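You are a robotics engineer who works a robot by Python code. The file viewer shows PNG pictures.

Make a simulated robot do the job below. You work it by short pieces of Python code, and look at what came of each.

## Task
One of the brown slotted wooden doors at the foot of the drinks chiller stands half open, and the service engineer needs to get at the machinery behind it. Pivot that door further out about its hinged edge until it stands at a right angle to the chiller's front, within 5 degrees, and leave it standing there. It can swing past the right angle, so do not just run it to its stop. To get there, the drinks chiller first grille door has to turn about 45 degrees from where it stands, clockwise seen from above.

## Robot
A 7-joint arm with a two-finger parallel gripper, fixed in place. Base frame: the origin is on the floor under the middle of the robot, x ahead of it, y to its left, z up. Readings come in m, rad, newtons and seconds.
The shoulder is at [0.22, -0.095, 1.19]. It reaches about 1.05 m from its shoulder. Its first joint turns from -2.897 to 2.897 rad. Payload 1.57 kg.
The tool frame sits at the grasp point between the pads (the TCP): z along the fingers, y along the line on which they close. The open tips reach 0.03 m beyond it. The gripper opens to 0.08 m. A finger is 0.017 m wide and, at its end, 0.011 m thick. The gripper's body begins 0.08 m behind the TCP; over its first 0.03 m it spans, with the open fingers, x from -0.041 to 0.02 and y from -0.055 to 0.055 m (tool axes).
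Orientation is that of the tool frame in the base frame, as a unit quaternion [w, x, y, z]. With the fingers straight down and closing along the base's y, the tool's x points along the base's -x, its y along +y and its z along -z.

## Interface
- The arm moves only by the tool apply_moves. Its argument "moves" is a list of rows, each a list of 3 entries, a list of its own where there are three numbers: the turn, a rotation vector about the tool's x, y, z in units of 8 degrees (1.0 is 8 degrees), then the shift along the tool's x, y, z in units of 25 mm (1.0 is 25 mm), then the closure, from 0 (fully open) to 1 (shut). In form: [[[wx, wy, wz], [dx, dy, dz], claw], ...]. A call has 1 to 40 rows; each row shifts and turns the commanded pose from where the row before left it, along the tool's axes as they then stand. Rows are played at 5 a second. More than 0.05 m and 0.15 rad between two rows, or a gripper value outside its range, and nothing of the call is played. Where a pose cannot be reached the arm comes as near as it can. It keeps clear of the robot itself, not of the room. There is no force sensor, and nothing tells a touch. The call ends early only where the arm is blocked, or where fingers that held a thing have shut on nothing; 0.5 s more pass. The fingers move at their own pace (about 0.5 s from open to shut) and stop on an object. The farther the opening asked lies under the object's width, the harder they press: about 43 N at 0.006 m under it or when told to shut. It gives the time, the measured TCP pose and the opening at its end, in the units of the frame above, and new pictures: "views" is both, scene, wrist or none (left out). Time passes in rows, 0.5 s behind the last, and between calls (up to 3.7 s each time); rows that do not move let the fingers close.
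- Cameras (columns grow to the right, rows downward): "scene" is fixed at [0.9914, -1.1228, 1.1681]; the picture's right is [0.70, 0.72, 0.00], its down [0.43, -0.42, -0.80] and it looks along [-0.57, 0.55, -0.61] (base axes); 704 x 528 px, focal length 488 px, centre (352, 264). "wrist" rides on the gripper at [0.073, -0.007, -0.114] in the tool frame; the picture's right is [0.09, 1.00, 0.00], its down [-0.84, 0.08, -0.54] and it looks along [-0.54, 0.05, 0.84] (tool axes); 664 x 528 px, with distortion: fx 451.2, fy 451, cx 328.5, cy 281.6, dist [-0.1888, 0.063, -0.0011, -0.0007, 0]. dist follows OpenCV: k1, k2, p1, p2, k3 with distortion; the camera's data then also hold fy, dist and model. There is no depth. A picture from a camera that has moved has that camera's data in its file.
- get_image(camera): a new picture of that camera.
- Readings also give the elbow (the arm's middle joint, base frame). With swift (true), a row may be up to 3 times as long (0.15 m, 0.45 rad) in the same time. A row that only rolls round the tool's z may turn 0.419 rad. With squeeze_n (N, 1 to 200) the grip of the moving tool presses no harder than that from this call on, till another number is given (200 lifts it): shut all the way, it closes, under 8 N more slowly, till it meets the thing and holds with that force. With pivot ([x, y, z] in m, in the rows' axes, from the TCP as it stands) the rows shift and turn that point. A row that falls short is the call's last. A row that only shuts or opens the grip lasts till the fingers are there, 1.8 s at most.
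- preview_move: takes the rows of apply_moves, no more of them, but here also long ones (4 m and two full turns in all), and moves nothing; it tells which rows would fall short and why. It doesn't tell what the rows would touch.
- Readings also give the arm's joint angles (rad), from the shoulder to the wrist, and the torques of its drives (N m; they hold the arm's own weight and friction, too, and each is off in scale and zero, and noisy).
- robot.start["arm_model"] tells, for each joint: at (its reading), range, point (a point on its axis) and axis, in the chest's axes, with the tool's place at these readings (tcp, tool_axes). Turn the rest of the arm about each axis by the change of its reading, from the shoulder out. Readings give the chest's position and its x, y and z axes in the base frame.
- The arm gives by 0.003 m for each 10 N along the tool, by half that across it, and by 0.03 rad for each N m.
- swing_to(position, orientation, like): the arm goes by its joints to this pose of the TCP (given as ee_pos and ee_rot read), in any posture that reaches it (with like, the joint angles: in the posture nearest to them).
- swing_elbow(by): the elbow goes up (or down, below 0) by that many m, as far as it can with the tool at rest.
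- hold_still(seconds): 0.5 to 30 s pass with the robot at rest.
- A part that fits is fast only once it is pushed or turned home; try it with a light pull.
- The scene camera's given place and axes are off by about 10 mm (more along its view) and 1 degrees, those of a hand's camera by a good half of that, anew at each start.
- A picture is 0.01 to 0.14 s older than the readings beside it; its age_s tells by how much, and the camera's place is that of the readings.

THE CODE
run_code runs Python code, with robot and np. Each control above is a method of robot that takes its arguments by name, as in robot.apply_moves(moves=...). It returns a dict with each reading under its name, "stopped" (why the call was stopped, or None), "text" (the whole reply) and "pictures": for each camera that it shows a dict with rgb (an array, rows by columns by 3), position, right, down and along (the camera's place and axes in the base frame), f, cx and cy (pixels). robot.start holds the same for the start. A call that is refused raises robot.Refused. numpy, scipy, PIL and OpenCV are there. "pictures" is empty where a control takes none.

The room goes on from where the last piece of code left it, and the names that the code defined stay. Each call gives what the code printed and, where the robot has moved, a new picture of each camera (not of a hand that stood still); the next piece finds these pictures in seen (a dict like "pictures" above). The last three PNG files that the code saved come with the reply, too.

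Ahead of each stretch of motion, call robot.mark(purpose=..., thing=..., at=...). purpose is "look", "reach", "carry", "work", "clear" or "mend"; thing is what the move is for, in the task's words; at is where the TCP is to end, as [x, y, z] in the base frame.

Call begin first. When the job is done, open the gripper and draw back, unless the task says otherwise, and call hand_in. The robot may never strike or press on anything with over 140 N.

Request:
begin()

```text
The code runs in /workdir/runs/start0.
time_s: 0.0
ee_pos: [0.3155, -0.543, 0.8739]
ee_rot: [0.0, 0.0, 1.0, 0.0]
finger_gap: 0.08
joint angles: [1.354, 0.784, -0.009, 2.143, -0.033, 0.248, -1.45]
joint torques: [0.15, -26.12, -0.96, -3.82, 0.11, -0.14, -0.16]
elbow: [0.2937, -0.422, 1.4679]
chest position: [0.2215, -0.0008, 1.1893]
chest axes: [[1.0, 0.0, -0.0007], [0.0, 1.0, 0.0017], [0.0007, -0.0017, 1.0]]
at 0 s; pictures: scene, wrist
```

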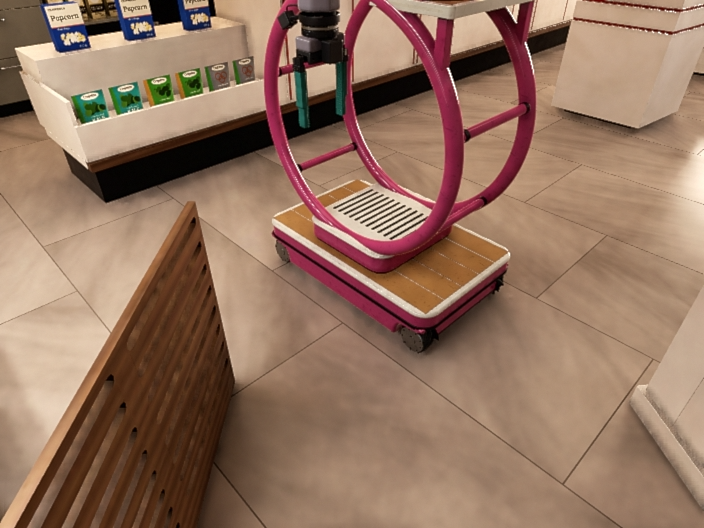

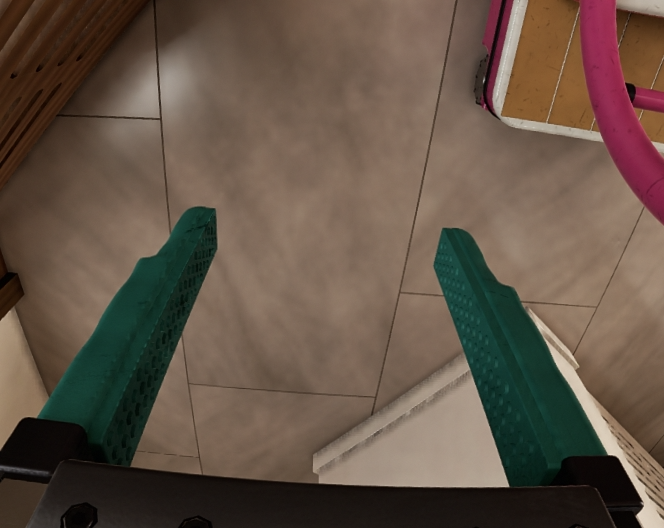

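```python
import numpy as np, cv2
from PIL import Image
s=robot.start
print(s.keys())
print(s['text'])
for k,v in s['pictures'].items():
    print(k,{a:b for a,b in v.items() if a!='rgb'})
    Image.fromarray(v['rgb']).resize((v['rgb'].shape[1]*2,v['rgb'].shape[0]*2),Image.LANCZOS).save(k+'0.png')
print(s['arm_model'])
```

```text
dict_keys(['stopped', 'text', 'time_s', 'ee_pos', 'ee_rot', 'finger_gap', 'joint angles', 'joint torques', 'elbow', 'chest position', 'chest axes', 'pictures', 'arm_model'])
time_s: 0.0
ee_pos: [0.3155, -0.543, 0.8739]
ee_rot: [0.0, 0.0, 1.0, 0.0]
finger_gap: 0.08
joint angles: [1.354, 0.784, -0.009, 2.143, -0.033, 0.248, -1.45]
joint torques: [0.15, -26.12, -0.96, -3.82, 0.11, -0.14, -0.16]
elbow: [0.2937, -0.422, 1.4679]
chest position: [0.2215, -0.0008, 1.1893]
chest axes: [[1.0, 0.0, -0.0007], [0.0, 1.0, 0.0017], [0.0007, -0.0017, 1.0]]
scene {'position': array([ 0.9914, -1.1228,  1.1681]), 'right': array([0.6978, 0.7162, 0.    ]), 'down': array([ 0.4343, -0.4232, -0.7952]), 'along': array([-0.5695,  0.5549, -0.6064]), 'f': 487.8, 'cx': 352.0, 'cy': 264.0, 'age_s': 0.045}
wrist {'position': array([ 0.241 , -0.5506,  0.9877]), 'right': array([-0.0926,  0.9957,  0.    ]), 'down': array([0.8375, 0.078 , 0.5408]), 'along': array([ 0.5385,  0.0501, -0.8411]), 'f': 451.2, 'cx': 328.5, 'cy': 281.6, 'fy': 451.0, 'dist': array([-0.1888,  0.063 , -0.0011, -0.0007,  0.    ]), 'model': 'radial', 'age_s': 0.043}
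{'at': [1.35507, 0.7833, -0.00855, 2.14344, -0.03386, 0.24714, -1.45089], 'range': [[-2.86234, 2.86234], [-1.46608, 2.05949], [-2.56563, 2.56563], [0.03491, 2.56563], [-2.86234, 2.86234], [-2.86234, 2.86234], [-3.00197, 3.00197]], 'point': [[-0.0007, -0.0932, -0.1492], [-0.0008, -0.0929, 0.0008], [0.0188, -0.1827, 0.0933], [0.0704, -0.4202, 0.2807], [0.0836, -0.485, 0.169], [0.0939, -0.5404, -0.087], [0.0939, -0.5406, -0.157]], 'axis': [[0.0007, -0.0017, -1.0], [0.9768, 0.214, 0.0003], [0.1505, -0.6881, 0.7098], [0.9781, 0.2081, -0.0057], [0.0393, -0.2114, -0.9766], [0.8601, 0.1023, -0.4997], [0.0009, -0.0026, -1.0]], 'slides': [False, False, False, False, False, False, False], 'tcp': [0.0941, -0.541, -0.312], 'tool_axes': [[-1.0, -0.0001, -0.0009], [-0.0001, 1.0, -0.0026], [0.0009, -0.0026, -1.0]]}
at 0 s; pictures: scene0.png, wrist0.png
```

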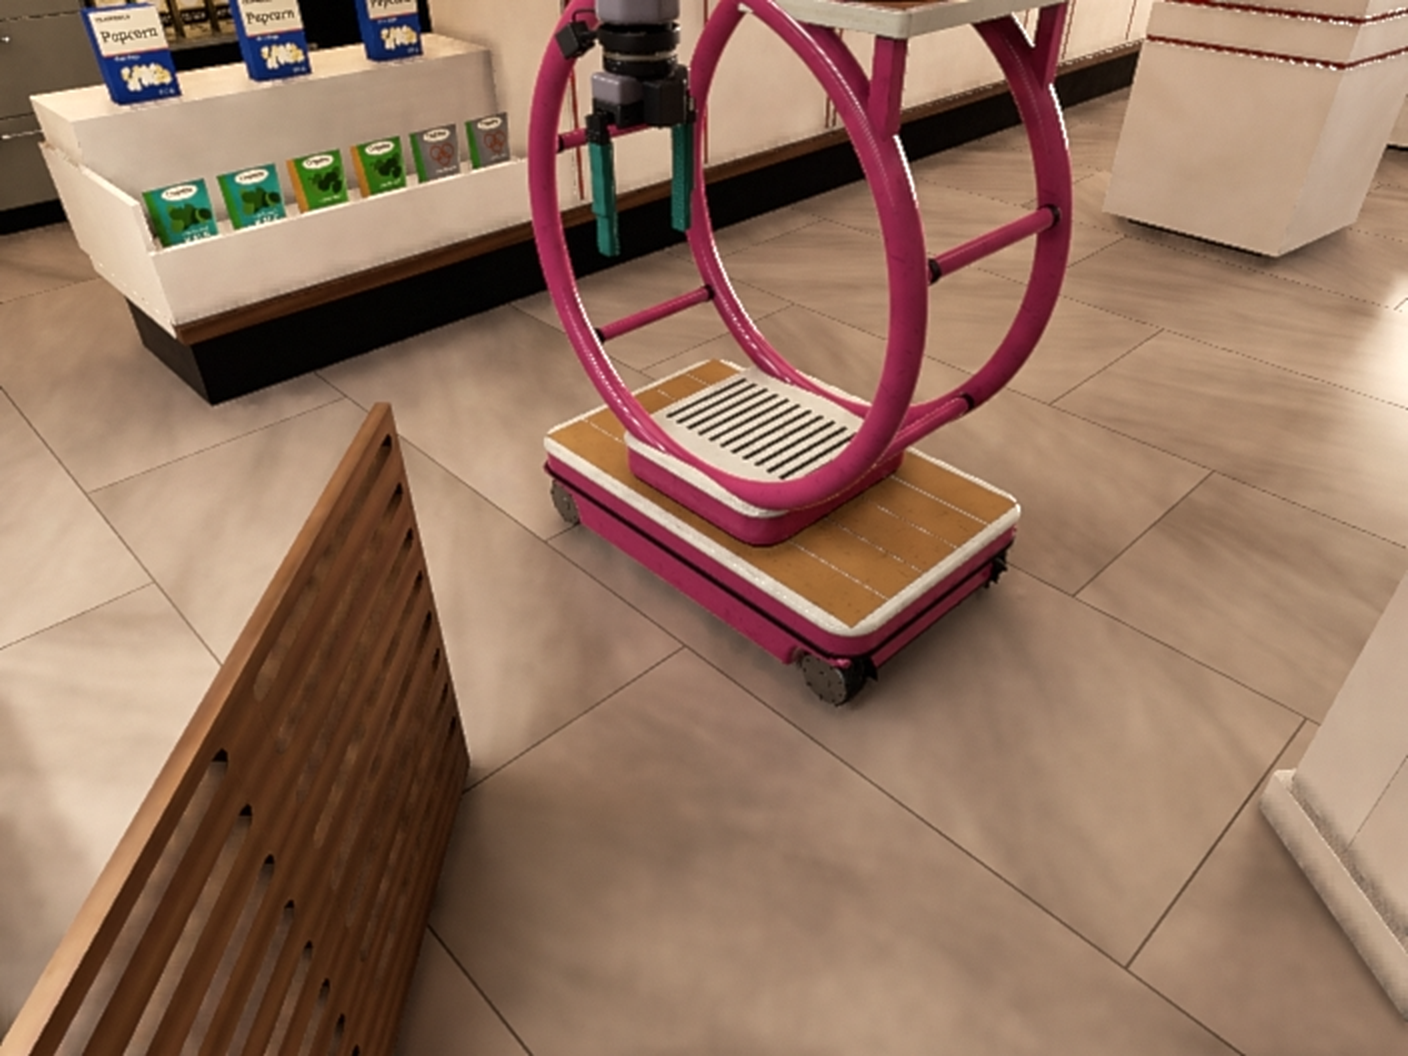

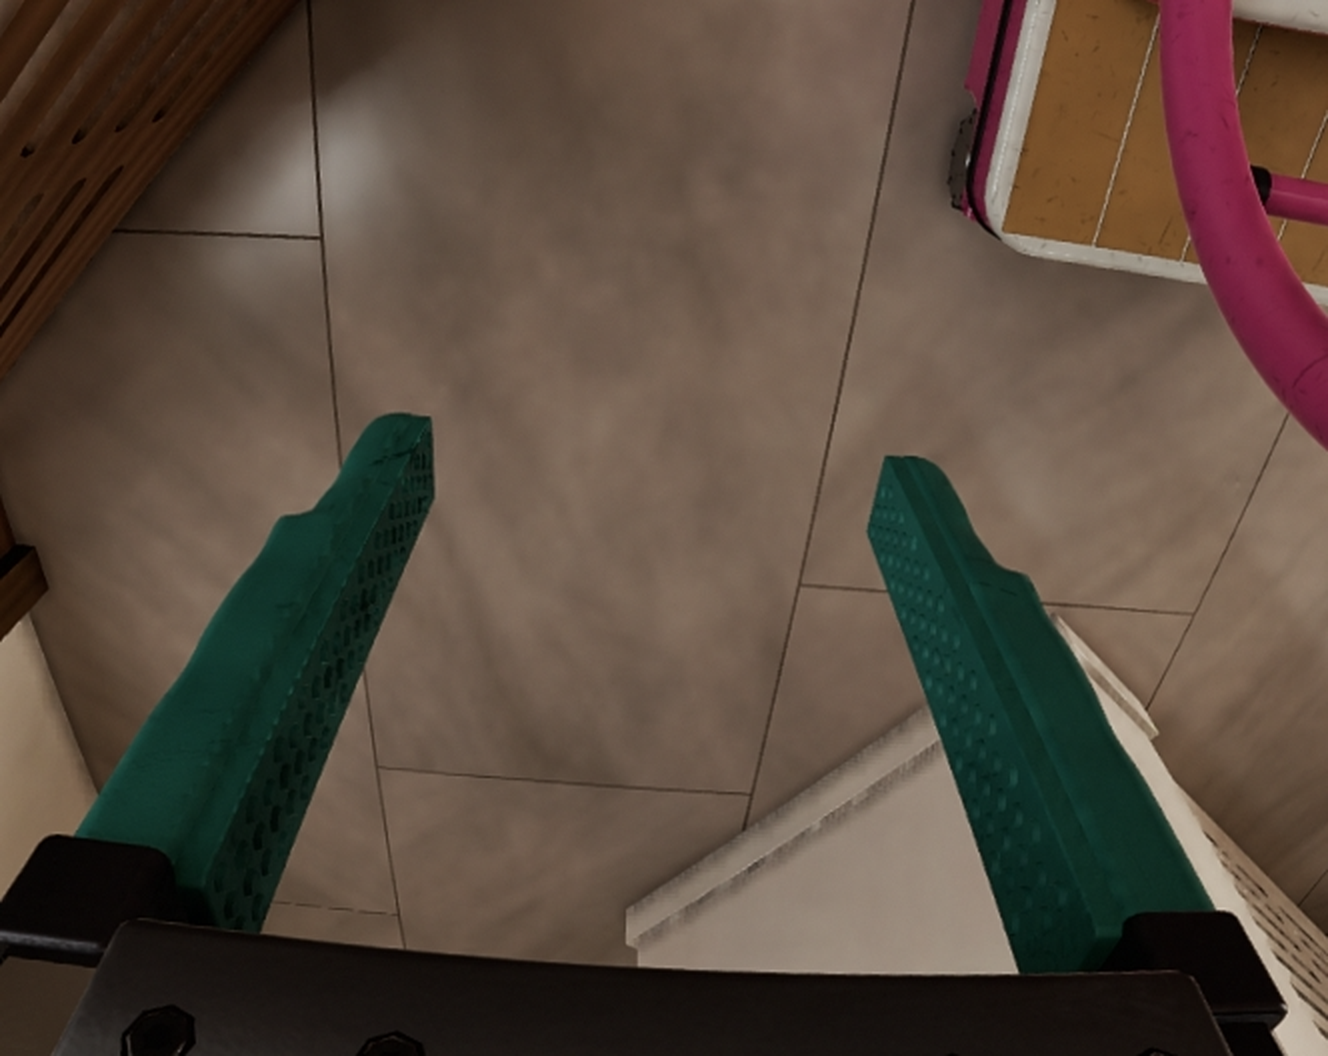

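```python
def ray(c,u,v):
    if 'dist' in c:
        K=np.array([[c['f'],0,c['cx']],[0,c['fy'],c['cy']],[0,0,1]])
        p=cv2.undistortPointsIter(np.array([[[u,v]]],float),K,np.array(c['dist']),None,None,(3,100,1e-10))[0,0]
    else: p=np.array([(u-c['cx'])/c['f'],(v-c['cy'])/c['f']])
    d=c['right']*p[0]+c['down']*p[1]+c['along']
    return d/np.linalg.norm(d)
def onz(c,u,v,z=0):
    d=ray(c,u,v); return c['position']+d*(z-c['position'][2])/d[2]
def proj(c,P):
    q=np.array(P)-c['position']; x,y,z=q@c['right'],q@c['down'],q@c['along']
    x/=z;y/=z
    if 'dist' in c:
        k1,k2,p1,p2,k3=c['dist']; r=x*x+y*y; f=1+k1*r+k2*r*r+k3*r**3
        x,y=x*f+2*p1*x*y+p2*(r+2*x*x), y*f+p1*(r+2*y*y)+2*p2*x*y
        return np.array([x*c['f']+c['cx'],y*c['fy']+c['cy']])
    return np.array([x*c['f']+c['cx'],y*c['f']+c['cy']])
def crop(c,x0,y0,x1,y1,k,name,gain=1):
    im=np.clip(c['rgb'][y0:y1,x0:x1].astype(float)*gain,0,255).astype(np.uint8)
    im=cv2.resize(im,None,fx=k,fy=k,interpolation=cv2.INTER_CUBIC)
    st=10 if k>=5 else 20 if k>=3 else 50
    for x in range((x0//st+1)*st,x1,st):
        X=int((x-x0+.5)*k); cv2.line(im,(X,0),(X,8),(0,255,255),1); cv2.putText(im,str(x),(X-12,20),0,0.35,(0,255,255),1)
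    for y in range((y0//st+1)*st,y1,st):
        Y=int((y-y0+.5)*k); cv2.line(im,(0,Y),(8,Y),(0,255,255),1); cv2.putText(im,str(y),(10,Y+4),0,0.35,(0,255,255),1)
    Image.fromarray(im).save(name)
S0=s['pictures']['scene'];W0=s['pictures']['wrist']
crop(S0,150,180,260,290,8,'a.png',1.3)
crop(S0,150,340,290,528,6,'b.png',1.5)
crop(W0,0,0,200,420,3,'c.png',1.8)
for p in [(235,383),(197,527),(342,323),(235,395),(564,483),(652,359),(214,463),(265,527)]: print('S',p,onz(S0,*p))
for p in [(150,0),(57,116),(0,190),(160,119),(189,384),(375,397),(400,292),(597,306),(15,308),(48,395),(0,243),(8,272)]: print('W',p,onz(W0,*p))
for z in [.6,.65,.7,.75,.8]: print(z,onz(S0,195,202,z),onz(S0,22,527,z))
```

```text
S (235, 383) [ 0.07062727 -0.71434416  0.        ]
S (197, 527) [ 0.3627708  -1.01090894  0.        ]
S (342, 323) [ 0.10810833 -0.30974381  0.        ]
S (235, 395) [ 0.1078149  -0.73892013  0.        ]
S (564, 483) [ 0.9050092  -0.30297173  0.        ]
S (652, 359) [0.90582878 0.27804275 0.        ]
S (214, 463) [ 0.25132066 -0.89736492  0.        ]
S (265, 527) [ 4.72540008e-01 -8.98245273e-01 -2.22044605e-16]
W (150, 0) [ 0.2421032  -0.90757546  0.        ]
W (57, 116) [ 4.86246781e-01 -1.14596368e+00 -1.11022302e-16]
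W (0, 190) [ 0.67711233 -1.34311049  0.        ]
W (160, 119) [ 0.48420785 -0.9002933   0.        ]
W (189, 384) [ 1.29645398 -0.89368475  0.        ]
W (375, 397) [ 1.29345041 -0.30440036  0.        ]
W (400, 292) [ 0.88852159 -0.2996355   0.        ]
W (597, 306) [0.8857279  0.29228338 0.        ]
W (15, 308) [ 1.05384713e+00 -1.41184743e+00  1.11022302e-16]
W (48, 395) [ 1.42653898e+00 -1.41022161e+00  1.11022302e-16]
W (0, 243) [ 8.32854997e-01 -1.39016091e+00  1.11022302e-16]
W (8, 272) [ 9.25963248e-01 -1.39425702e+00 -1.11022302e-16]
0.6 [ 0.03661379 -0.69764553  0.6       ] [ 0.54827933 -1.20939486  0.6       ]
0.65 [ 0.12064708 -0.73506451  0.65      ] [ 0.58727956 -1.20177342  0.65      ]
0.7 [ 0.20468036 -0.77248349  0.7       ] [ 0.6262798  -1.19415197  0.7       ]
0.75 [ 0.28871365 -0.80990248  0.75      ] [ 0.66528003 -1.18653053  0.75      ]
0.8 [ 0.37274694 -0.84732146  0.8       ] [ 0.70428027 -1.17890908  0.8       ]
at 0 s; pictures: a.png, b.png, c.png
```

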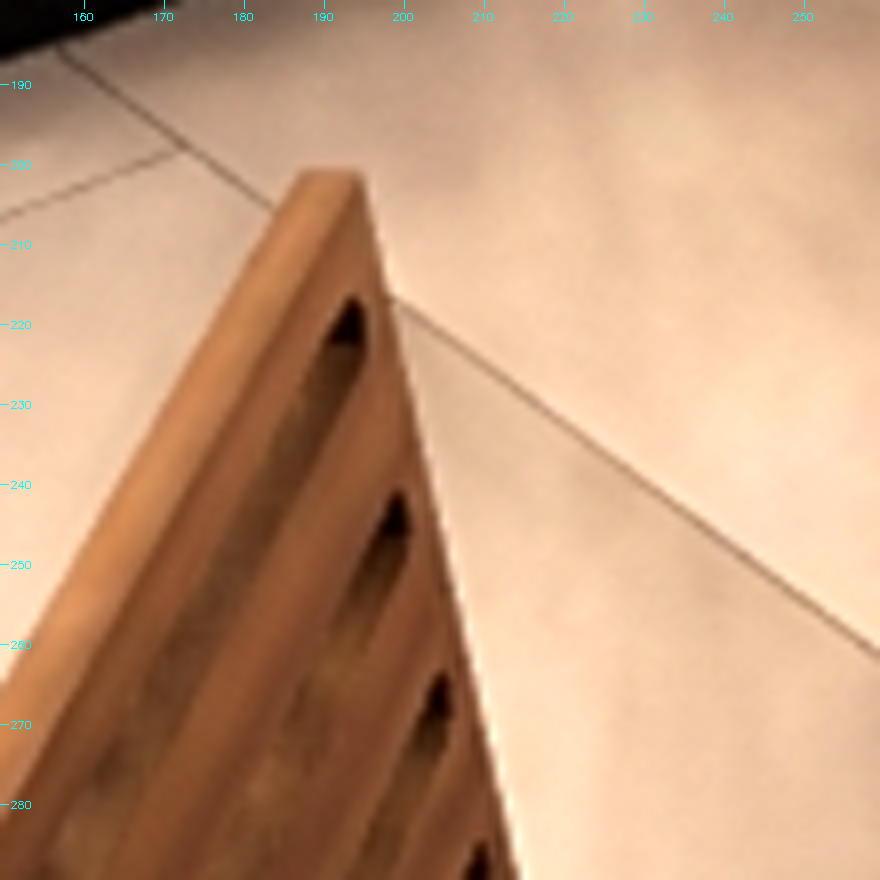

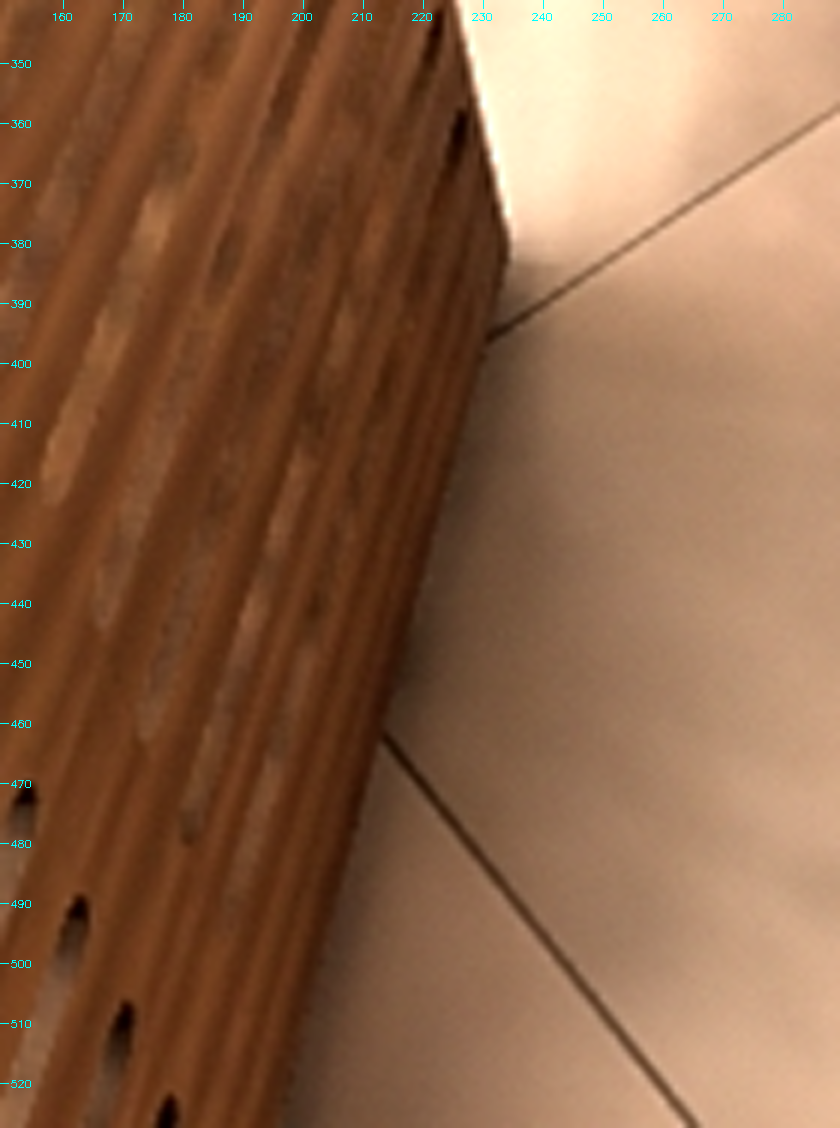

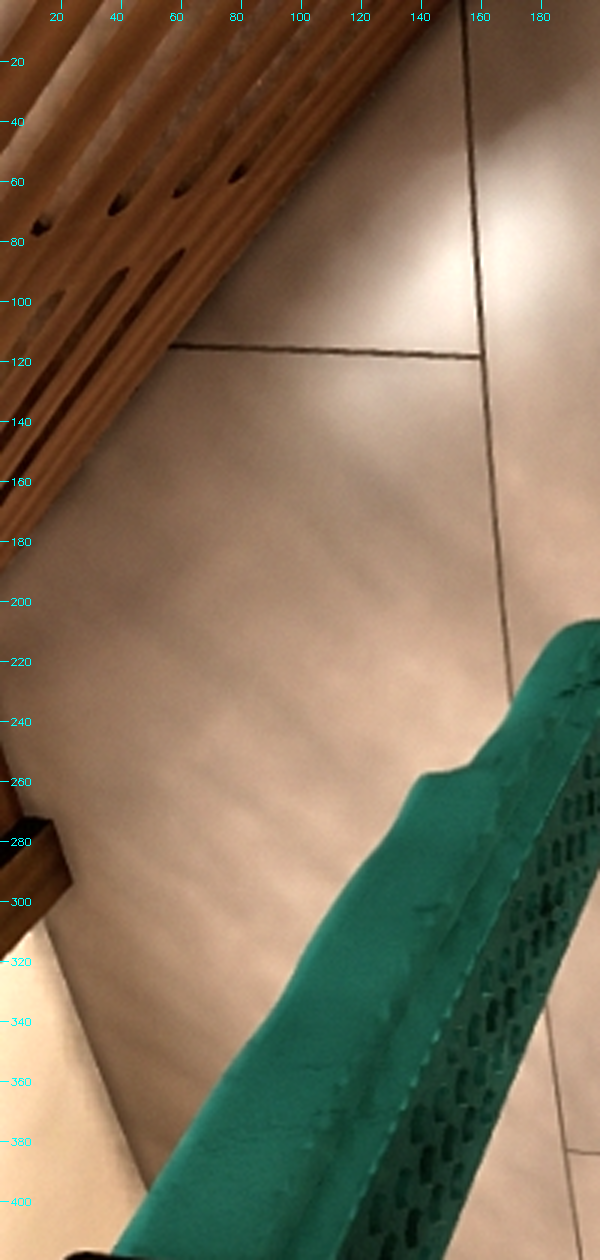

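```python
def tri(obs):
    A=np.zeros((3,3));b=np.zeros(3)
    for c,u,v in obs:
        d=ray(c,u,v);M=np.eye(3)-np.outer(d,d);A+=M;b+=M@c['position']
    P=np.linalg.solve(A,b)
    return P,[np.round(proj(c,P)-[u,v],1) for c,u,v in obs]
np.set_printoptions(precision=4,suppress=True)
for a,b in [((163,488.5),(21,96)),((171,506),(42.5,89)),((178,521.5),(61,83))]:
    P,r=tri([(S0,*a),(W0,*b)]);print(P,P[0]+P[1],r)
for p in [(314,455),(465,352),(528,306),(578,367)]: print('W',p,onz(W0,*p))
for p in [(631,402),(703,508),(638,388)]: print('S',p,onz(S0,*p))
tcp=np.array(s['ee_pos'])
for dy in(-.04,.04,-.051,.051):
    for dx in (-.0085,.0085): print(dx,dy,proj(S0,tcp+[dx,dy,-.03]),proj(W0,tcp+[dx,dy,-.03]))
crop(S0,270,30,370,140,8,'a.png',1.3)
crop(S0,0,360,200,528,5,'b.png',1.5)
crop(W0,0,40,110,150,8,'c.png',2.2)
```

```text
[ 0.3915 -1.047   0.2595] -0.6554913372632583 [array([-1.1, -0.1]), array([1.2, 0.7])]
[ 0.392  -1.0473  0.1926] -0.6553211558788483 [array([-1.2, -0.1]), array([1.3, 0.8])]
[ 0.392  -1.0473  0.1273] -0.6553614820639367 [array([-1.2, -0.1]), array([1.1, 0.7])]
W (314, 455) [ 1.6171 -0.4747 -0.    ]
W (465, 352) [ 1.0835 -0.0651  0.    ]
W (528, 306) [0.903  0.0739 0.    ]
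W (578, 367) [1.124  0.3347 0.    ]
S (631, 402) [0.9246 0.0642 0.    ]
S (703, 508) [ 1.1657 -0.1241  0.    ]
S (638, 388) [0.9192 0.1301 0.    ]
-0.0085 -0.04 [301.9095 116.5005] [218.3909 209.8138]
0.0085 -0.04 [307.9601 118.981 ] [219.8322 252.2569]
-0.0085 0.04 [334.3431 105.7865] [443.951  229.0545]
0.0085 0.04 [340.4431 108.0347] [433.9648 269.5128]
-0.0085 -0.051 [297.1939 118.0583] [187.5153 207.6253]
0.0085 -0.051 [303.2345 120.5735] [190.5107 250.015 ]
-0.0085 0.051 [338.5623 104.3927] [473.0519 231.9567]
0.0085 0.051 [344.6661 106.6116] [461.7618 271.8675]
at 0 s; pictures: a.png, b.png, c.png
```

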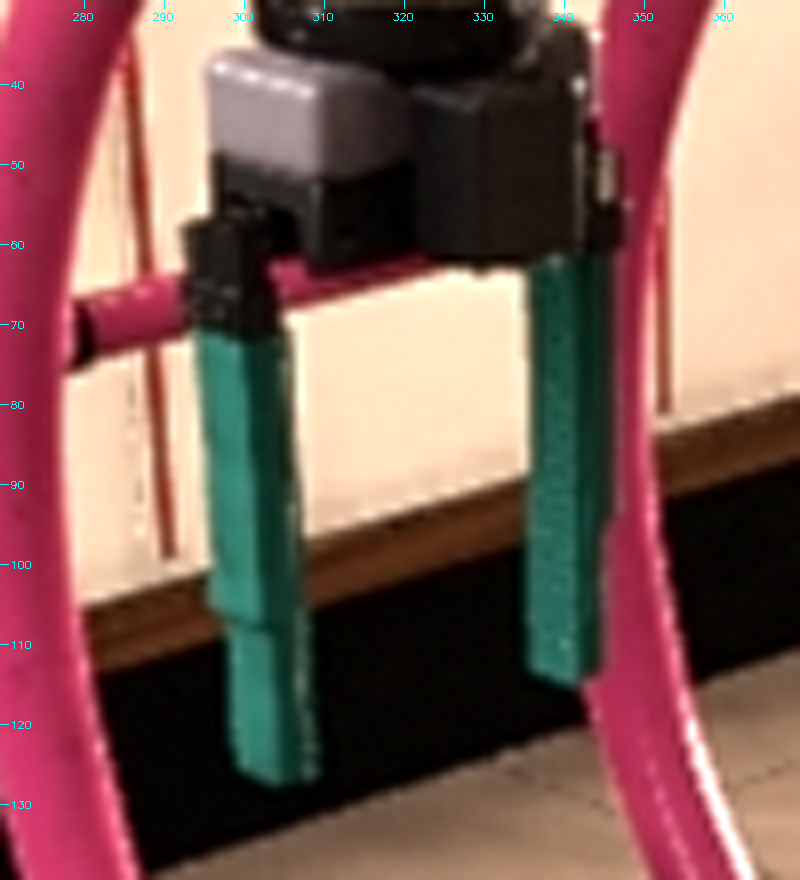

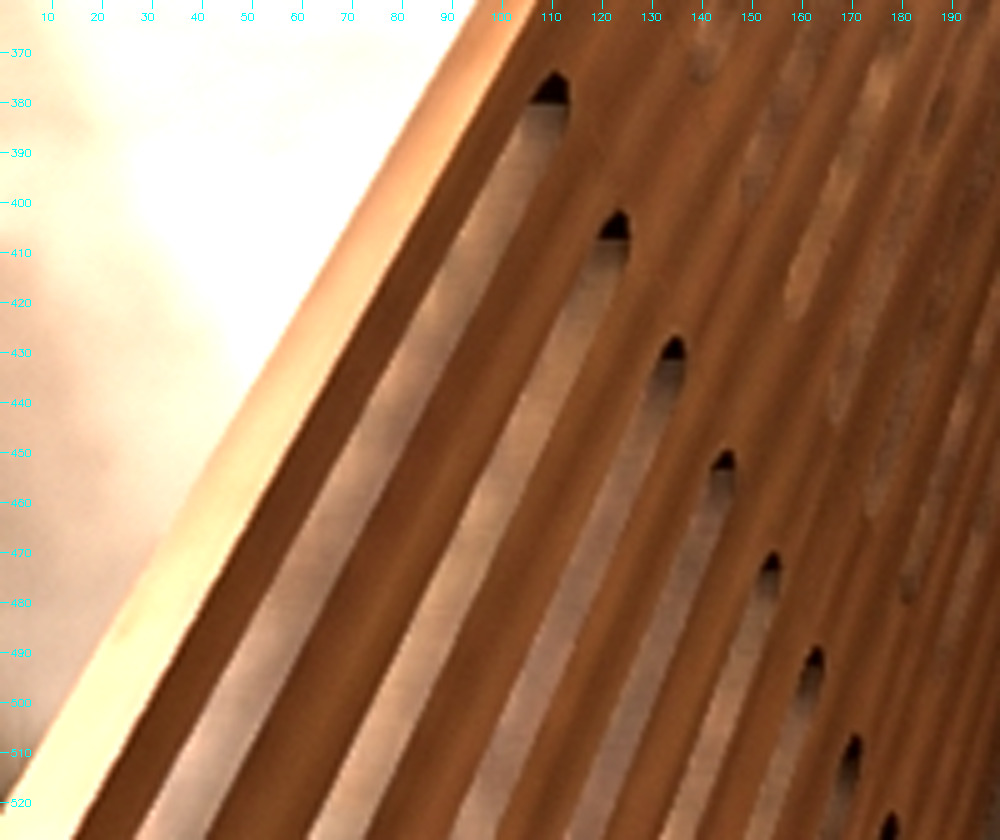

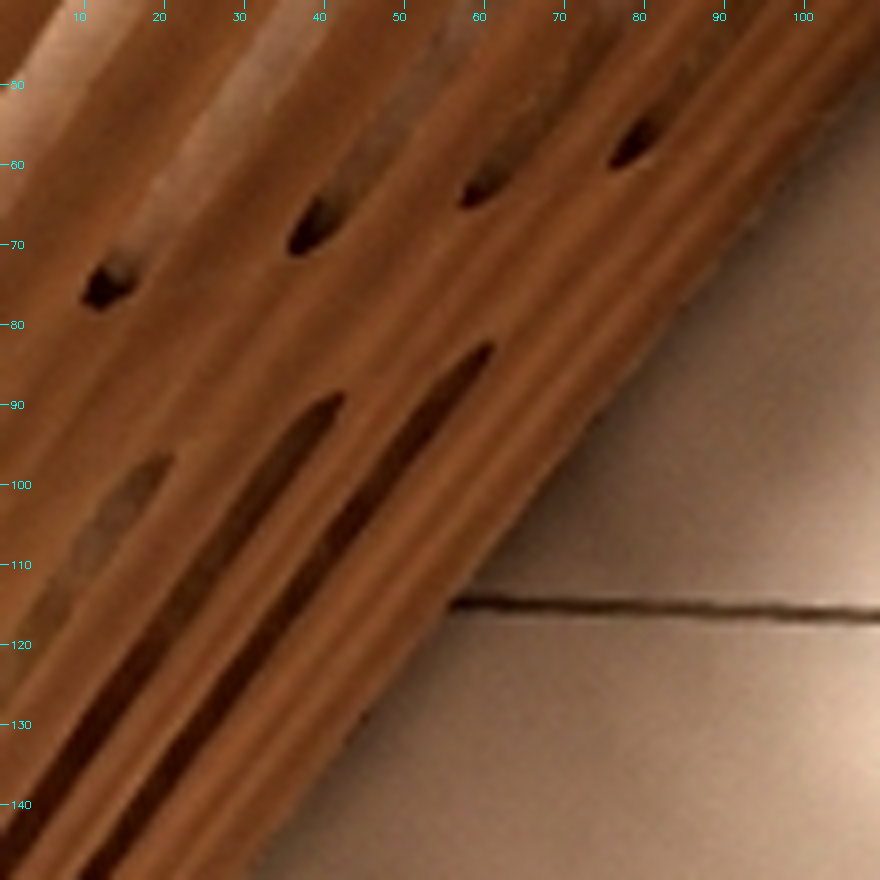

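```python
from scipy.spatial.transform import Rotation as Ro
from scipy.optimize import least_squares
from scipy.ndimage import map_coordinates, gaussian_filter
def Rq(q): return Ro.from_quat([q[1],q[2],q[3],q[0]]).as_matrix()
def trace(c,a,b,n=12,w=4,mode='dark'):
    g=c['rgb'].astype(float)
    g=np.stack([gaussian_filter(g[...,i],0.7) for i in range(3)],-1)
    a=np.array(a,float);b=np.array(b,float);t=(b-a)/np.linalg.norm(b-a);nn=np.array([-t[1],t[0]])
    out=[];ss=np.arange(-w,w+.01,.1)
    for f in np.linspace(0,1,n):
        p=a+(b-a)*f;pr=0
        for k in (-2,-1,0,1,2):
            q=p+k*t+ss[:,None]*nn
            pr=pr+np.stack([map_coordinates(g[...,i],[q[:,1],q[:,0]],order=3,mode='nearest',prefilter=False) for i in range(3)],-1)
        i=np.argmin(pr.sum(1)) if mode=='dark' else np.argmax(np.linalg.norm(np.gradient(pr,axis=0),axis=1))
        out.append(p+ss[i]*nn)
    return np.array(out)
def adj(c,p,Rt=None):
    d=dict(c); dp=p[:3];w=p[3:]
    if Rt is not None: dp=Rt@dp;w=Rt@w
    R=Ro.from_rotvec(w).as_matrix()
    d['position']=c['position']+dp
    for k in('right','down','along'): d[k]=R@c[k]
    return d
R0=Rq(s['ee_rot'])
# floor joints: (camera, name, points); A* run along x, B* along y
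FL=[('S','A1',trace(S0,(205,221),(620,523))),('S','A2',trace(S0,(217,466),(261,522),5)),('S','A2',trace(S0,(4,198),(106,327),8)),
('S','B1',trace(S0,(568,478),(648,364),8)),('S','B2',trace(S0,(238,392),(336,327),8)),('S','A3',trace(S0,(515,286),(648,357),8)),
('W0','A2',trace(W0,(155,5),(168,210),8)),('W0','A2',trace(W0,(184,345),(201,465),6)),('W0','A1',trace(W0,(456,5),(402,285),8)),('W0','A1',trace(W0,(399,300),(376,392),4)),
('W0','B1',trace(W0,(405,293),(438,295),3)),('W0','B1',trace(W0,(530,302),(590,306),4)),('W0','A3',trace(W0,(641,212),(576,348),6)),('W0','B3',trace(W0,(62,115),(155,118),5)),('W0','B4',trace(W0,(195,384),(370,397),6))]
top_f=trace(S0,(190,209),(18,521),14,3,'edge'); top_b=trace(S0,(184,206),(4,515),14,3,'edge')
free=trace(S0,(196,208),(233,374),10,3,'edge'); bot=trace(S0,(230,402),(198,522),8,3,'edge'); botW=trace(W0,(145,6),(4,184),10,5,'edge')
slotS=[(110.5,374),(123.5,401.5),(135,427),(145,449.5),(154.3,470),(163,488.7),(171,506),(178,521.7)]
slotW={5:(21.3,96),6:(42.7,88.6),7:(61.3,82.3)}
names=['A1','A2','A3','B1','B2','B3','B4']
def lres(c,pts,P,d):
    n=np.cross(P-c['position'],d);n/=np.linalg.norm(n)
    return [ray(c,*p)@n*c['f'] for p in pts]
Z=np.array([0,0,1.])
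def res0(x):
    S=adj(S0,x[:6]);W=adj(W0,x[6:12],R0);C={'S':S,'W0':W}
    r=list(x[:3]/.008)+list(x[3:6]/.012)+list(x[6:9]/.004)+list(x[9:12]/.007)
    th=x[12];ex=np.array([np.cos(th),np.sin(th),0]);ey=np.cross(Z,ex)
    for cn,nm,pts in FL:
        o=x[13+names.index(nm)]
        r+=lres(C[cn],pts,ey*o,ex) if nm[0]=='A' else lres(C[cn],pts,ex*o,ey)
    fx,fy,a,zt,zb,t,ds,z1,dz=x[20:29]
    u=np.array([np.cos(a),np.sin(a),0]);n=np.cross(u,Z);F=np.array([fx,fy,0])
    r+=lres(S,top_f,F+zt*Z,u)+lres(S,top_b,F+zt*Z-t*n,u)+lres(S,free,F,Z)+lres(S,bot,F+zb*Z,u)+lres(W,botW,F+zb*Z,u)
    for i,p in enumerate(slotS):
        P=F-ds*u+(z1-i*dz)*Z; r+=list(proj(S,P)-p)
        if i in slotW: r+=list(proj(W,P)-slotW[i])
    for d,p in [((-.0085,.04),(335.5,113.3)),((.0085,.04),(342,115.8)),((.0085,-.04),(309.3,126.6))]: r+=list((proj(S,tcp+[*d,-.03])-p)/1.5)
    for d,p in [((-.0085,.04),(443,228)),((.0085,.04),(433.5,265)),((.0085,-.04),(217,248)),((-.0085,-.04),(215.5,208.5))]: r+=list((proj(W,tcp+[*d,-.03])-p)/3)
    return np.array(r)
x0=np.r_[np.zeros(13),-.3,-.9,.29,.89,.1,.48,1.29,.08,-.73,np.radians(135),.63,.03,.018,.44,.59,.066]
f=least_squares(res0,x0,loss='soft_l1',x_scale=.01);X=f.x
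sd=np.sqrt(np.diag(np.linalg.inv(f.jac.T@f.jac)))
print(X[:12],np.degrees(X[12]),X[13:20]);print(X[20:],np.degrees(X[22]));print(sd[20:]);print(np.sqrt(np.mean(f.fun**2)),np.abs(f.fun).max())
Wc=adj(W0,X[6:12],R0)
for p in [(15,308),(48,395),(0,243),(8,272),(17,273),(24,294)]: print('W',p,onz(Wc,*p))
```

```text
[ 0.0056  0.0005  0.0088  0.0011  0.0061  0.005   0.0003  0.0007 -0.001
 -0.0016 -0.0037  0.0033] -0.13638406612893952 [-0.2987 -0.8964  0.2991  0.897   0.0896  0.4882  1.302 ]
[ 0.0546 -0.7102  2.3541  0.6269  0.0099  0.0181  0.4745  0.6002  0.0671] 134.87738430275812
[0.0051 0.0038 0.0061 0.0025 0.0058 0.0008 0.0048 0.0031 0.0005]
0.4865658547334549 2.9542412102565225
W (15, 308) [ 1.0566 -1.4145  0.    ]
W (48, 395) [ 1.432  -1.4153  0.    ]
W (0, 243) [ 0.8346 -1.3914  0.    ]
W (8, 272) [ 0.9281 -1.3961 -0.    ]
W (17, 273) [ 0.929  -1.3676  0.    ]
W (24, 294) [ 1.001  -1.3671  0.    ]
at 0 s; pictures: none, as the robot has not moved
```

```python
def Rz(a): return Ro.from_rotvec([0,0,a]).as_matrix()
def rows_from(poses,p,R,claw):
    rows=[]
    for i,(q,Q) in enumerate(poses):
        w=Ro.from_matrix(R.T@Q).as_rotvec()/np.radians(8);d=R.T@(q-p)/.025
        rows.append([w.tolist(),d.tolist(),float(claw[i] if hasattr(claw,'__len__') else claw)]);p,R=q,Q
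    return rows
def ease(n):
    t=np.arange(1,n+1)/n; return t*t*(3-2*t)
def line(p,R,q,Q,n):
    w=Ro.from_matrix(R.T@Q).as_rotvec()
    return [(p+(q-p)*e,R@Ro.from_rotvec(w*e).as_matrix()) for e in ease(n)]
a=np.radians(135);u=np.array([np.cos(a),np.sin(a),0]);n=np.cross(u,Z)
G=np.array([X[20],X[21],.607])-.06*u-.009*n
RG=Rz(-np.pi/4)@R0
PRE=G+[0,0,.11]
H=np.array([.71,-1.37,.607])
poses=[(PRE,RG),(G,RG)]+[(H+Rz(-t)@(G-H),Rz(-t)@RG) for t in np.radians(np.arange(3,49,3))]
print(G,poses[-1][0])
r=robot.preview_move(moves=rows_from(poses,tcp,R0,0));print(r['text'])
```

```text
[ 0.0907 -0.759   0.607 ] [ 0.7496 -0.5009  0.607 ]
every row is in reach
at 0 s; pictures: scene, wrist
```

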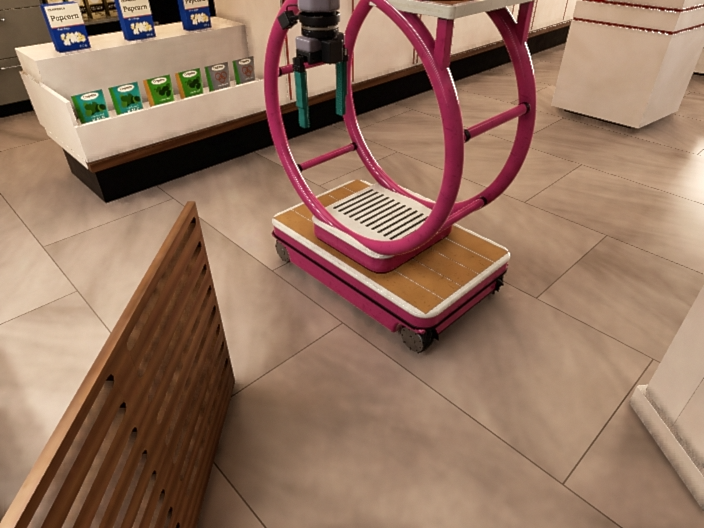

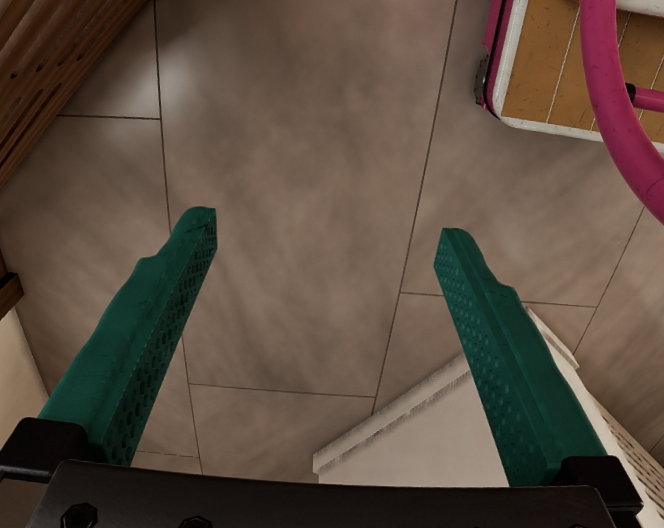

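```python
robot.mark(purpose="reach",thing="drinks chiller first grille door",at=G.tolist())
r1=robot.apply_moves(moves=rows_from(line(tcp,R0,PRE,RG,14),tcp,R0,0),views="both")
print(r1['text']);cp,cR=PRE.copy(),RG.copy()
S1=r1['pictures']['scene'];W1=r1['pictures']['wrist']
crop(W1,0,0,664,528,2,'a.png',1.4)
```

```text
time_s: 3.8
ee_pos: [0.0896, -0.7602, 0.7187]
ee_rot: [-0.002, 0.38, 0.925, 0.001]
finger_gap: 0.08
joint angles: [1.693, 1.349, -0.126, 1.223, 0.049, 0.675, -1.3]
joint torques: [0.0, -35.15, -1.97, -6.87, 0.1, -0.12, -0.17]
elbow: [0.1622, -0.5231, 1.2445]
joints allow a turn about the tool's z of: [5.061, -2.269]
chest position: [0.2213, -0.0013, 1.1893]
chest axes: [[1.0, 0.0, -0.0005], [0.0, 1.0, 0.0021], [0.0005, -0.0021, 1.0]]
at 4 s; pictures: scene, wrist, a.png
```

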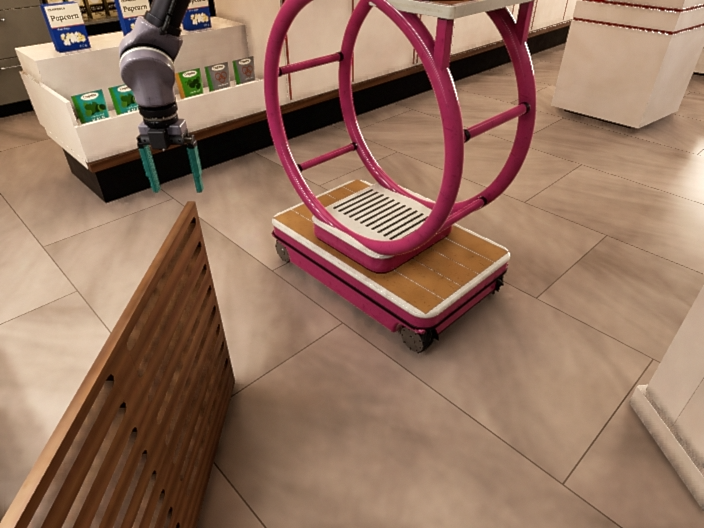

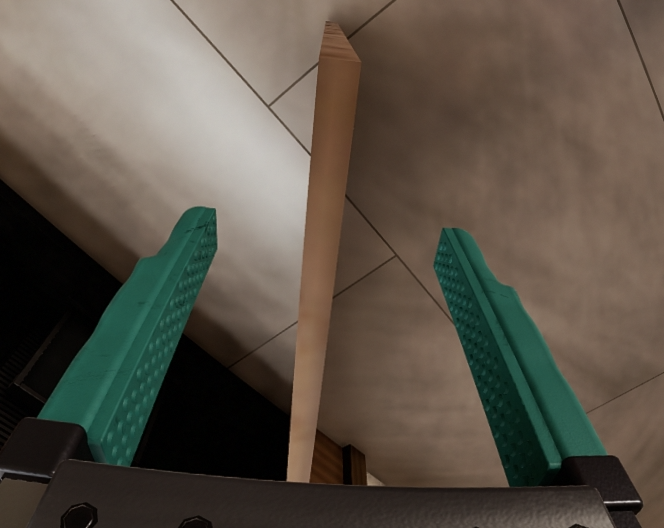

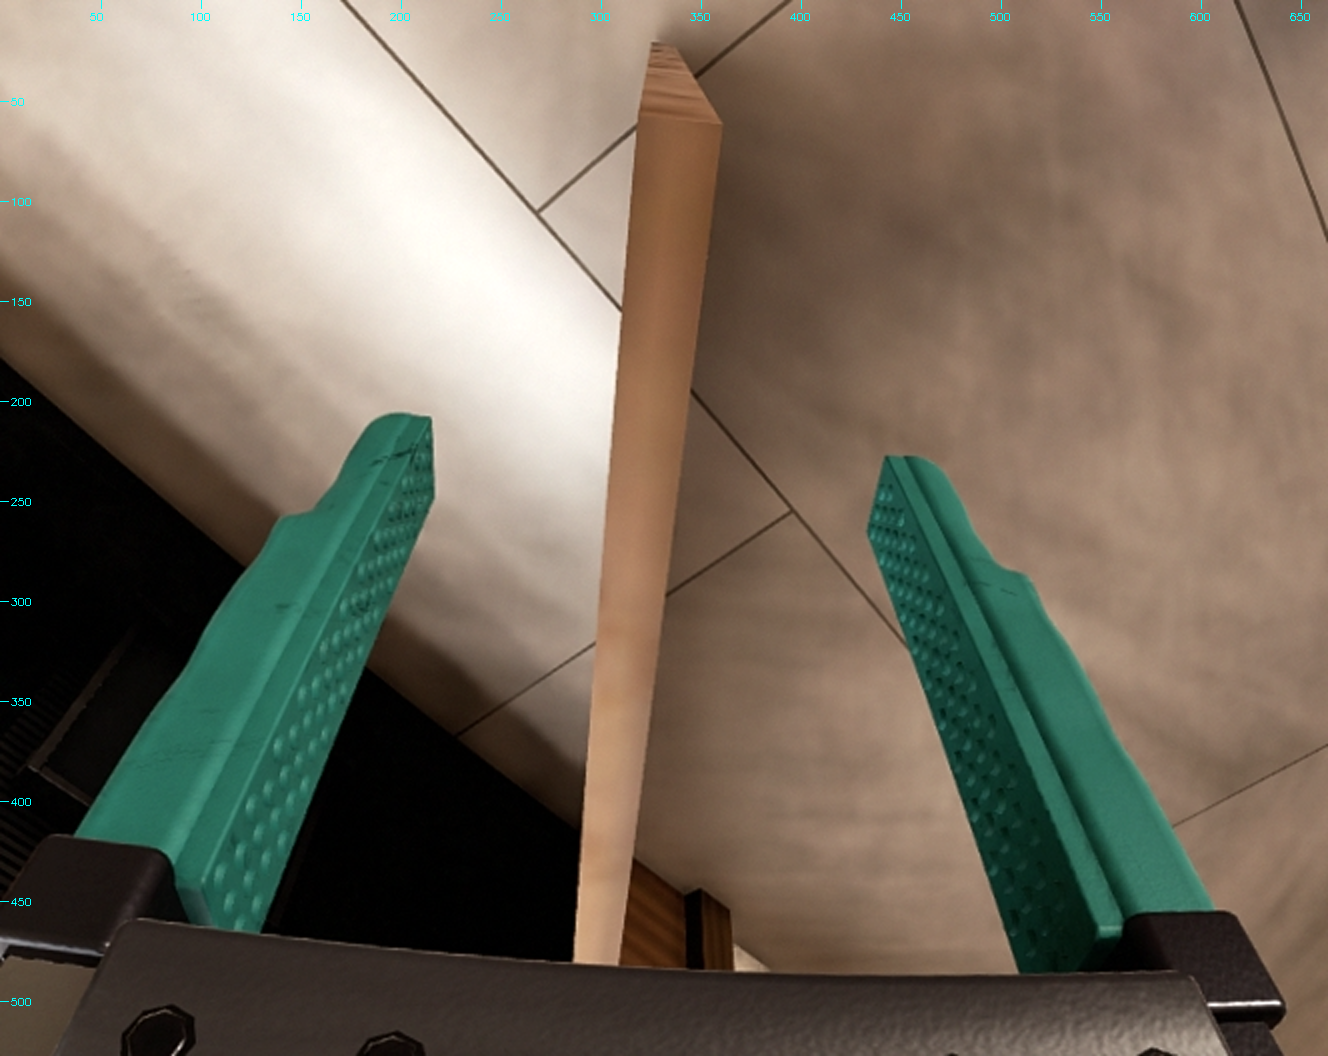

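```python
R1=Rq(r1['ee_rot']);tcp1=np.array(r1['ee_pos'])
FL1=[('A2',trace(W1,(177,6),(305,149),8)),('A2',trace(W1,(351,201),(447,318),6)),('A1',trace(W1,(620,5),(660,110),6)),('B2',trace(W1,(275,101),(313,67),4)),('B2',trace(W1,(354,33),(390,4),4)),('B3',trace(W1,(339,293),(390,259),4)),('B3',trace(W1,(250,353),(292,324),4)),('B4',trace(W1,(595,407),(658,375),4))]
tf1=trace(W1,(360,70),(311,475),14,3,'edge');tb1=trace(W1,(318,70),(287,475),14,3,'edge')
front1=np.r_[trace(W1,(5,183),(115,278),8,4,'edge'),trace(W1,(192,340),(284,409),6,4,'edge')]
def res1(x):
    r=list(res0(x));S=adj(S0,x[:6]);W=adj(adj(W1,x[6:12],R1),x[29:35])
    r+=list(x[29:32]/.001)+list(x[32:35]/.003)
    th=x[12];ex=np.array([np.cos(th),np.sin(th),0]);ey=np.cross(Z,ex)
    for nm,pts in FL1:
        o=x[13+names.index(nm)]
        r+=lres(W,pts,ey*o,ex) if nm[0]=='A' else lres(W,pts,ex*o,ey)
    fx,fy,a,zt,zb,t,ds,z1,dz=x[20:29]
    u=np.array([np.cos(a),np.sin(a),0]);n=np.cross(u,Z);F=np.array([fx,fy,0])
    r+=lres(W,tf1,F+zt*Z,u)+lres(W,tb1,F+zt*Z-t*n,u)
    for P,p in[(F+zt*Z,(360.7,61.7)),(F+zt*Z-t*n,(319,58)),(F+zb*Z,(336.5,22)),(F+zb*Z-t*n,(326,20.7))]: r+=list(proj(W,P)-p)
    return np.array(r)
f=least_squares(res1,np.r_[X[:29],np.zeros(6)],loss='soft_l1',x_scale=.01);X1=f.x
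sd=np.sqrt(np.diag(np.linalg.inv(f.jac.T@f.jac)))
print(X1[:12],np.degrees(X1[12]),X1[13:20]);print(X1[20:],np.degrees(X1[22]));print(sd[20:]);print(np.sqrt(np.mean(f.fun**2)),np.abs(f.fun).max())
W1c=adj(adj(W1,X1[6:12],R1),X1[29:35]);W0c=adj(W0,X1[6:12],R0);Sc=adj(S0,X1[:6])
for z in (0,.02,.05):
    P=np.array([onz(W1c,*p,z) for p in front1]);k=np.polyfit(P[:,0],P[:,1],1);print(z,np.degrees(k[0]),k[1])
print(P)
for p in [(316.5,429),(342,446),(350,444),(365,455),(367,472),(384,485)]: print(p,onz(W1c,*p),onz(W1c,*p,.015))
print(tri([(W1c,350,444),(W0c,17,273)]),tri([(W1c,365,455),(W0c,24,294)]))
crop(W1,260,380,400,500,7,'a.png',2.2);crop(W0,0,200,80,330,7,'b.png',2.5);crop(S1,120,110,230,230,7,'c.png',1.3)
```

```text
[ 0.0088  0.0004  0.0108  0.0001  0.0057  0.0076  0.0007  0.0009 -0.0011
  0.0011 -0.0059  0.0008] 0.011357503509741615 [-0.3017 -0.9003  0.2953  0.8975  0.0897  0.4889  1.305 ]
[ 0.0582 -0.7144  2.3556  0.6279  0.0111  0.0182  0.4727  0.6014  0.0672
 -0.      0.0004 -0.0003  0.0011  0.0002  0.0006] 134.9658167933227
[0.0012 0.0012 0.0049 0.002  0.0043 0.0003 0.0019 0.0026 0.0005 0.0009
 0.001  0.001  0.0017 0.0014 0.0015]
0.4354004523235026 2.8877825116681426
0 0.07227157789938612 -1.4247328453198387
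0.02 0.07227157789935854 -1.4076202257799237
0.05 0.0722715778994195 -1.381951296470052
[[-0.1621 -1.3822  0.05  ]
 [-0.123  -1.3822  0.05  ]
 [-0.0831 -1.3822  0.05  ]
 [-0.0425 -1.382   0.05  ]
 [-0.0012 -1.382   0.05  ]
 [ 0.0407 -1.3817  0.05  ]
 [ 0.0835 -1.3818  0.05  ]
 [ 0.127  -1.3817  0.05  ]
 [ 0.3496 -1.3815  0.05  ]
 [ 0.4061 -1.3814  0.05  ]
 [ 0.465  -1.3813  0.05  ]
 [ 0.5267 -1.3816  0.05  ]
 [ 0.5912 -1.3814  0.05  ]
 [ 0.6591 -1.3809  0.05  ]]
(316.5, 429) [ 0.8187 -1.4028  0.    ] [ 0.8046 -1.3903  0.015 ]
(342, 446) [ 0.9288 -1.3964  0.    ] [ 0.9126 -1.3841  0.015 ]
(350, 444) [ 0.9363 -1.372   0.    ] [ 0.9201 -1.3601  0.015 ]
(365, 455) [ 1.0102 -1.371   0.    ] [ 0.9926 -1.3591  0.015 ]
(367, 472) [ 1.089  -1.4212  0.    ] [ 1.07   -1.4084  0.015 ]
(384, 485) [ 1.1887 -1.4242  0.    ] [ 1.1679 -1.4114  0.015 ]
(array([ 0.9343, -1.3704,  0.0017]), [array([ 0. , -0.1]), array([-0.1,  0. ])]) (array([ 1.0035, -1.3664,  0.0056]), [array([-0., -0.]), array([-0.1, -0. ])])
at 4 s; pictures: a.png, b.png, c.png
```

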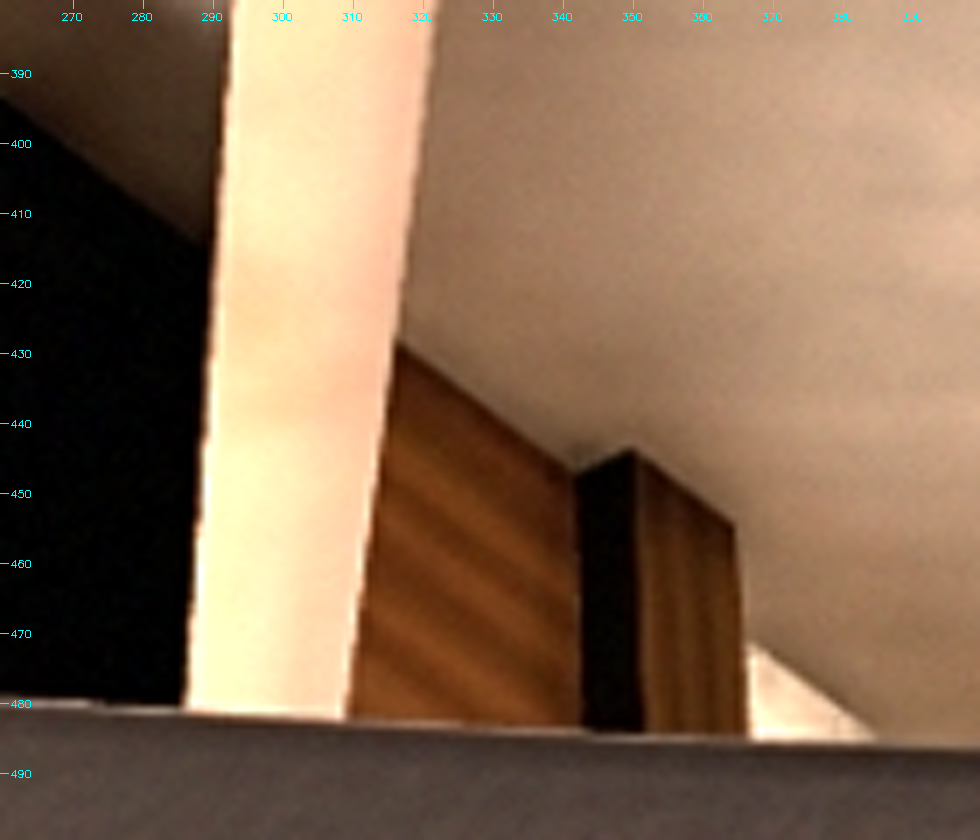

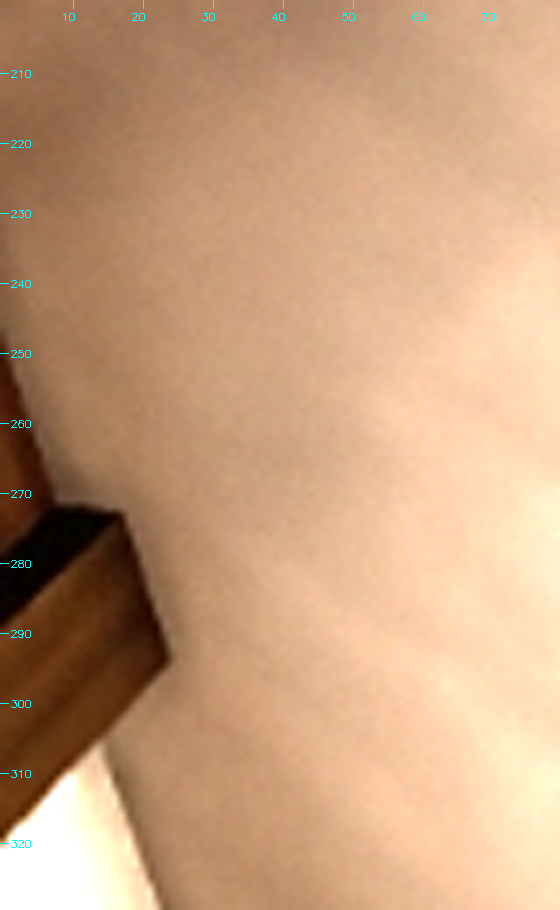

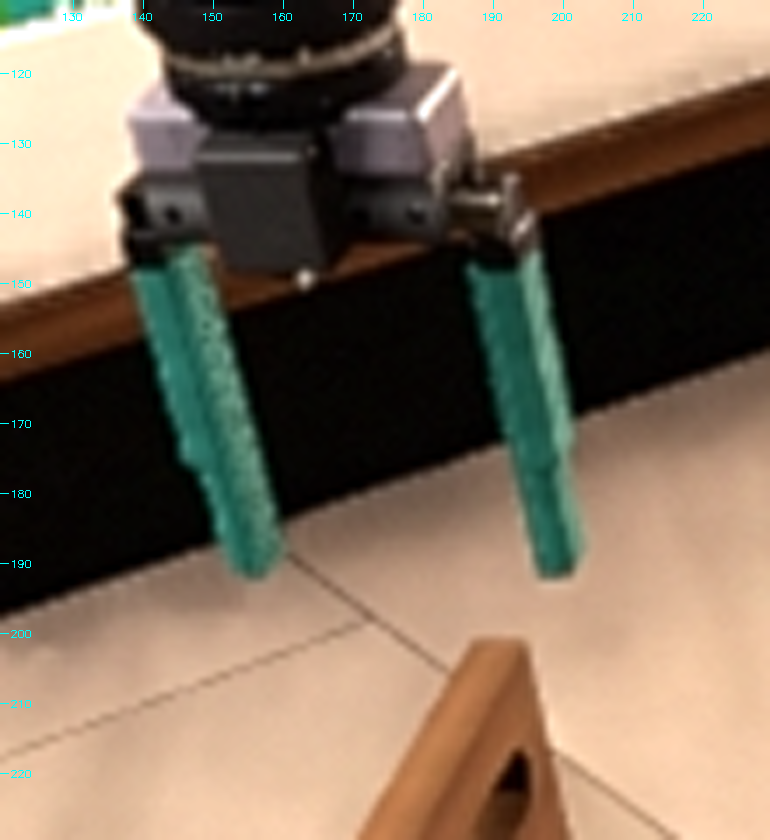

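```python
a=X1[22];u=np.array([np.cos(a),np.sin(a),0]);n=np.cross(u,Z);F=np.array([X1[20],X1[21],0])
def ondoor(c,p):
    d=ray(c,*p);P=c['position']+d*((F-c['position'])@n)/(d@n);return np.array([-(P-F)@u,P[2]])
for p in [(10,77.7),(36,71.2),(57,65.5),(76,60.5),(21.3,96),(42.7,88.6),(61.3,82.3),(0,190)]: print('W',p,ondoor(W0c,p))
for p in [(193.7,216.3),(199.5,240.5),(204.8,263.3),(209.8,284.5),(158,423),(166.3,444.5),(174,463),(181,480),(139,376)]: print('S',p,ondoor(Sc,p))
for L in (.91,.92,.93,.94,.95): print(L,F-L*u)
for dy in(-.045,.045): print(proj(Sc,tcp1+R1@[0,dy,.03]))
```

```text
W (10, 77.7) [0.4151 0.3383]
W (36, 71.2) [0.4159 0.2692]
W (57, 65.5) [0.4153 0.2049]
W (76, 60.5) [0.4151 0.1375]
W (21.3, 96) [0.4755 0.2585]
W (42.7, 88.6) [0.475  0.1928]
W (61.3, 82.3) [0.4747 0.1271]
W (0, 190) [0.873  0.0187]
S (193.7, 216.3) [0.0223 0.6041]
S (199.5, 240.5) [0.0213 0.5376]
S (204.8, 263.3) [0.0214 0.471 ]
S (209.8, 284.5) [0.021  0.4044]
S (158, 423) [0.4129 0.3913]
S (166.3, 444.5) [0.4141 0.3231]
S (174, 463) [0.4135 0.2566]
S (181, 480) [0.4132 0.1907]
S (139, 376) [0.4127 0.5248]
0.91 [ 0.7013 -1.3582  0.    ]
0.92 [ 0.7084 -1.3653  0.    ]
0.93 [ 0.7154 -1.3724  0.    ]
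0.94 [ 0.7225 -1.3795  0.    ]
0.95 [ 0.7296 -1.3866  0.    ]
[155.1583 189.6521]
[197.9392 189.7974]
at 4 s; pictures: none, as the robot has not moved
```

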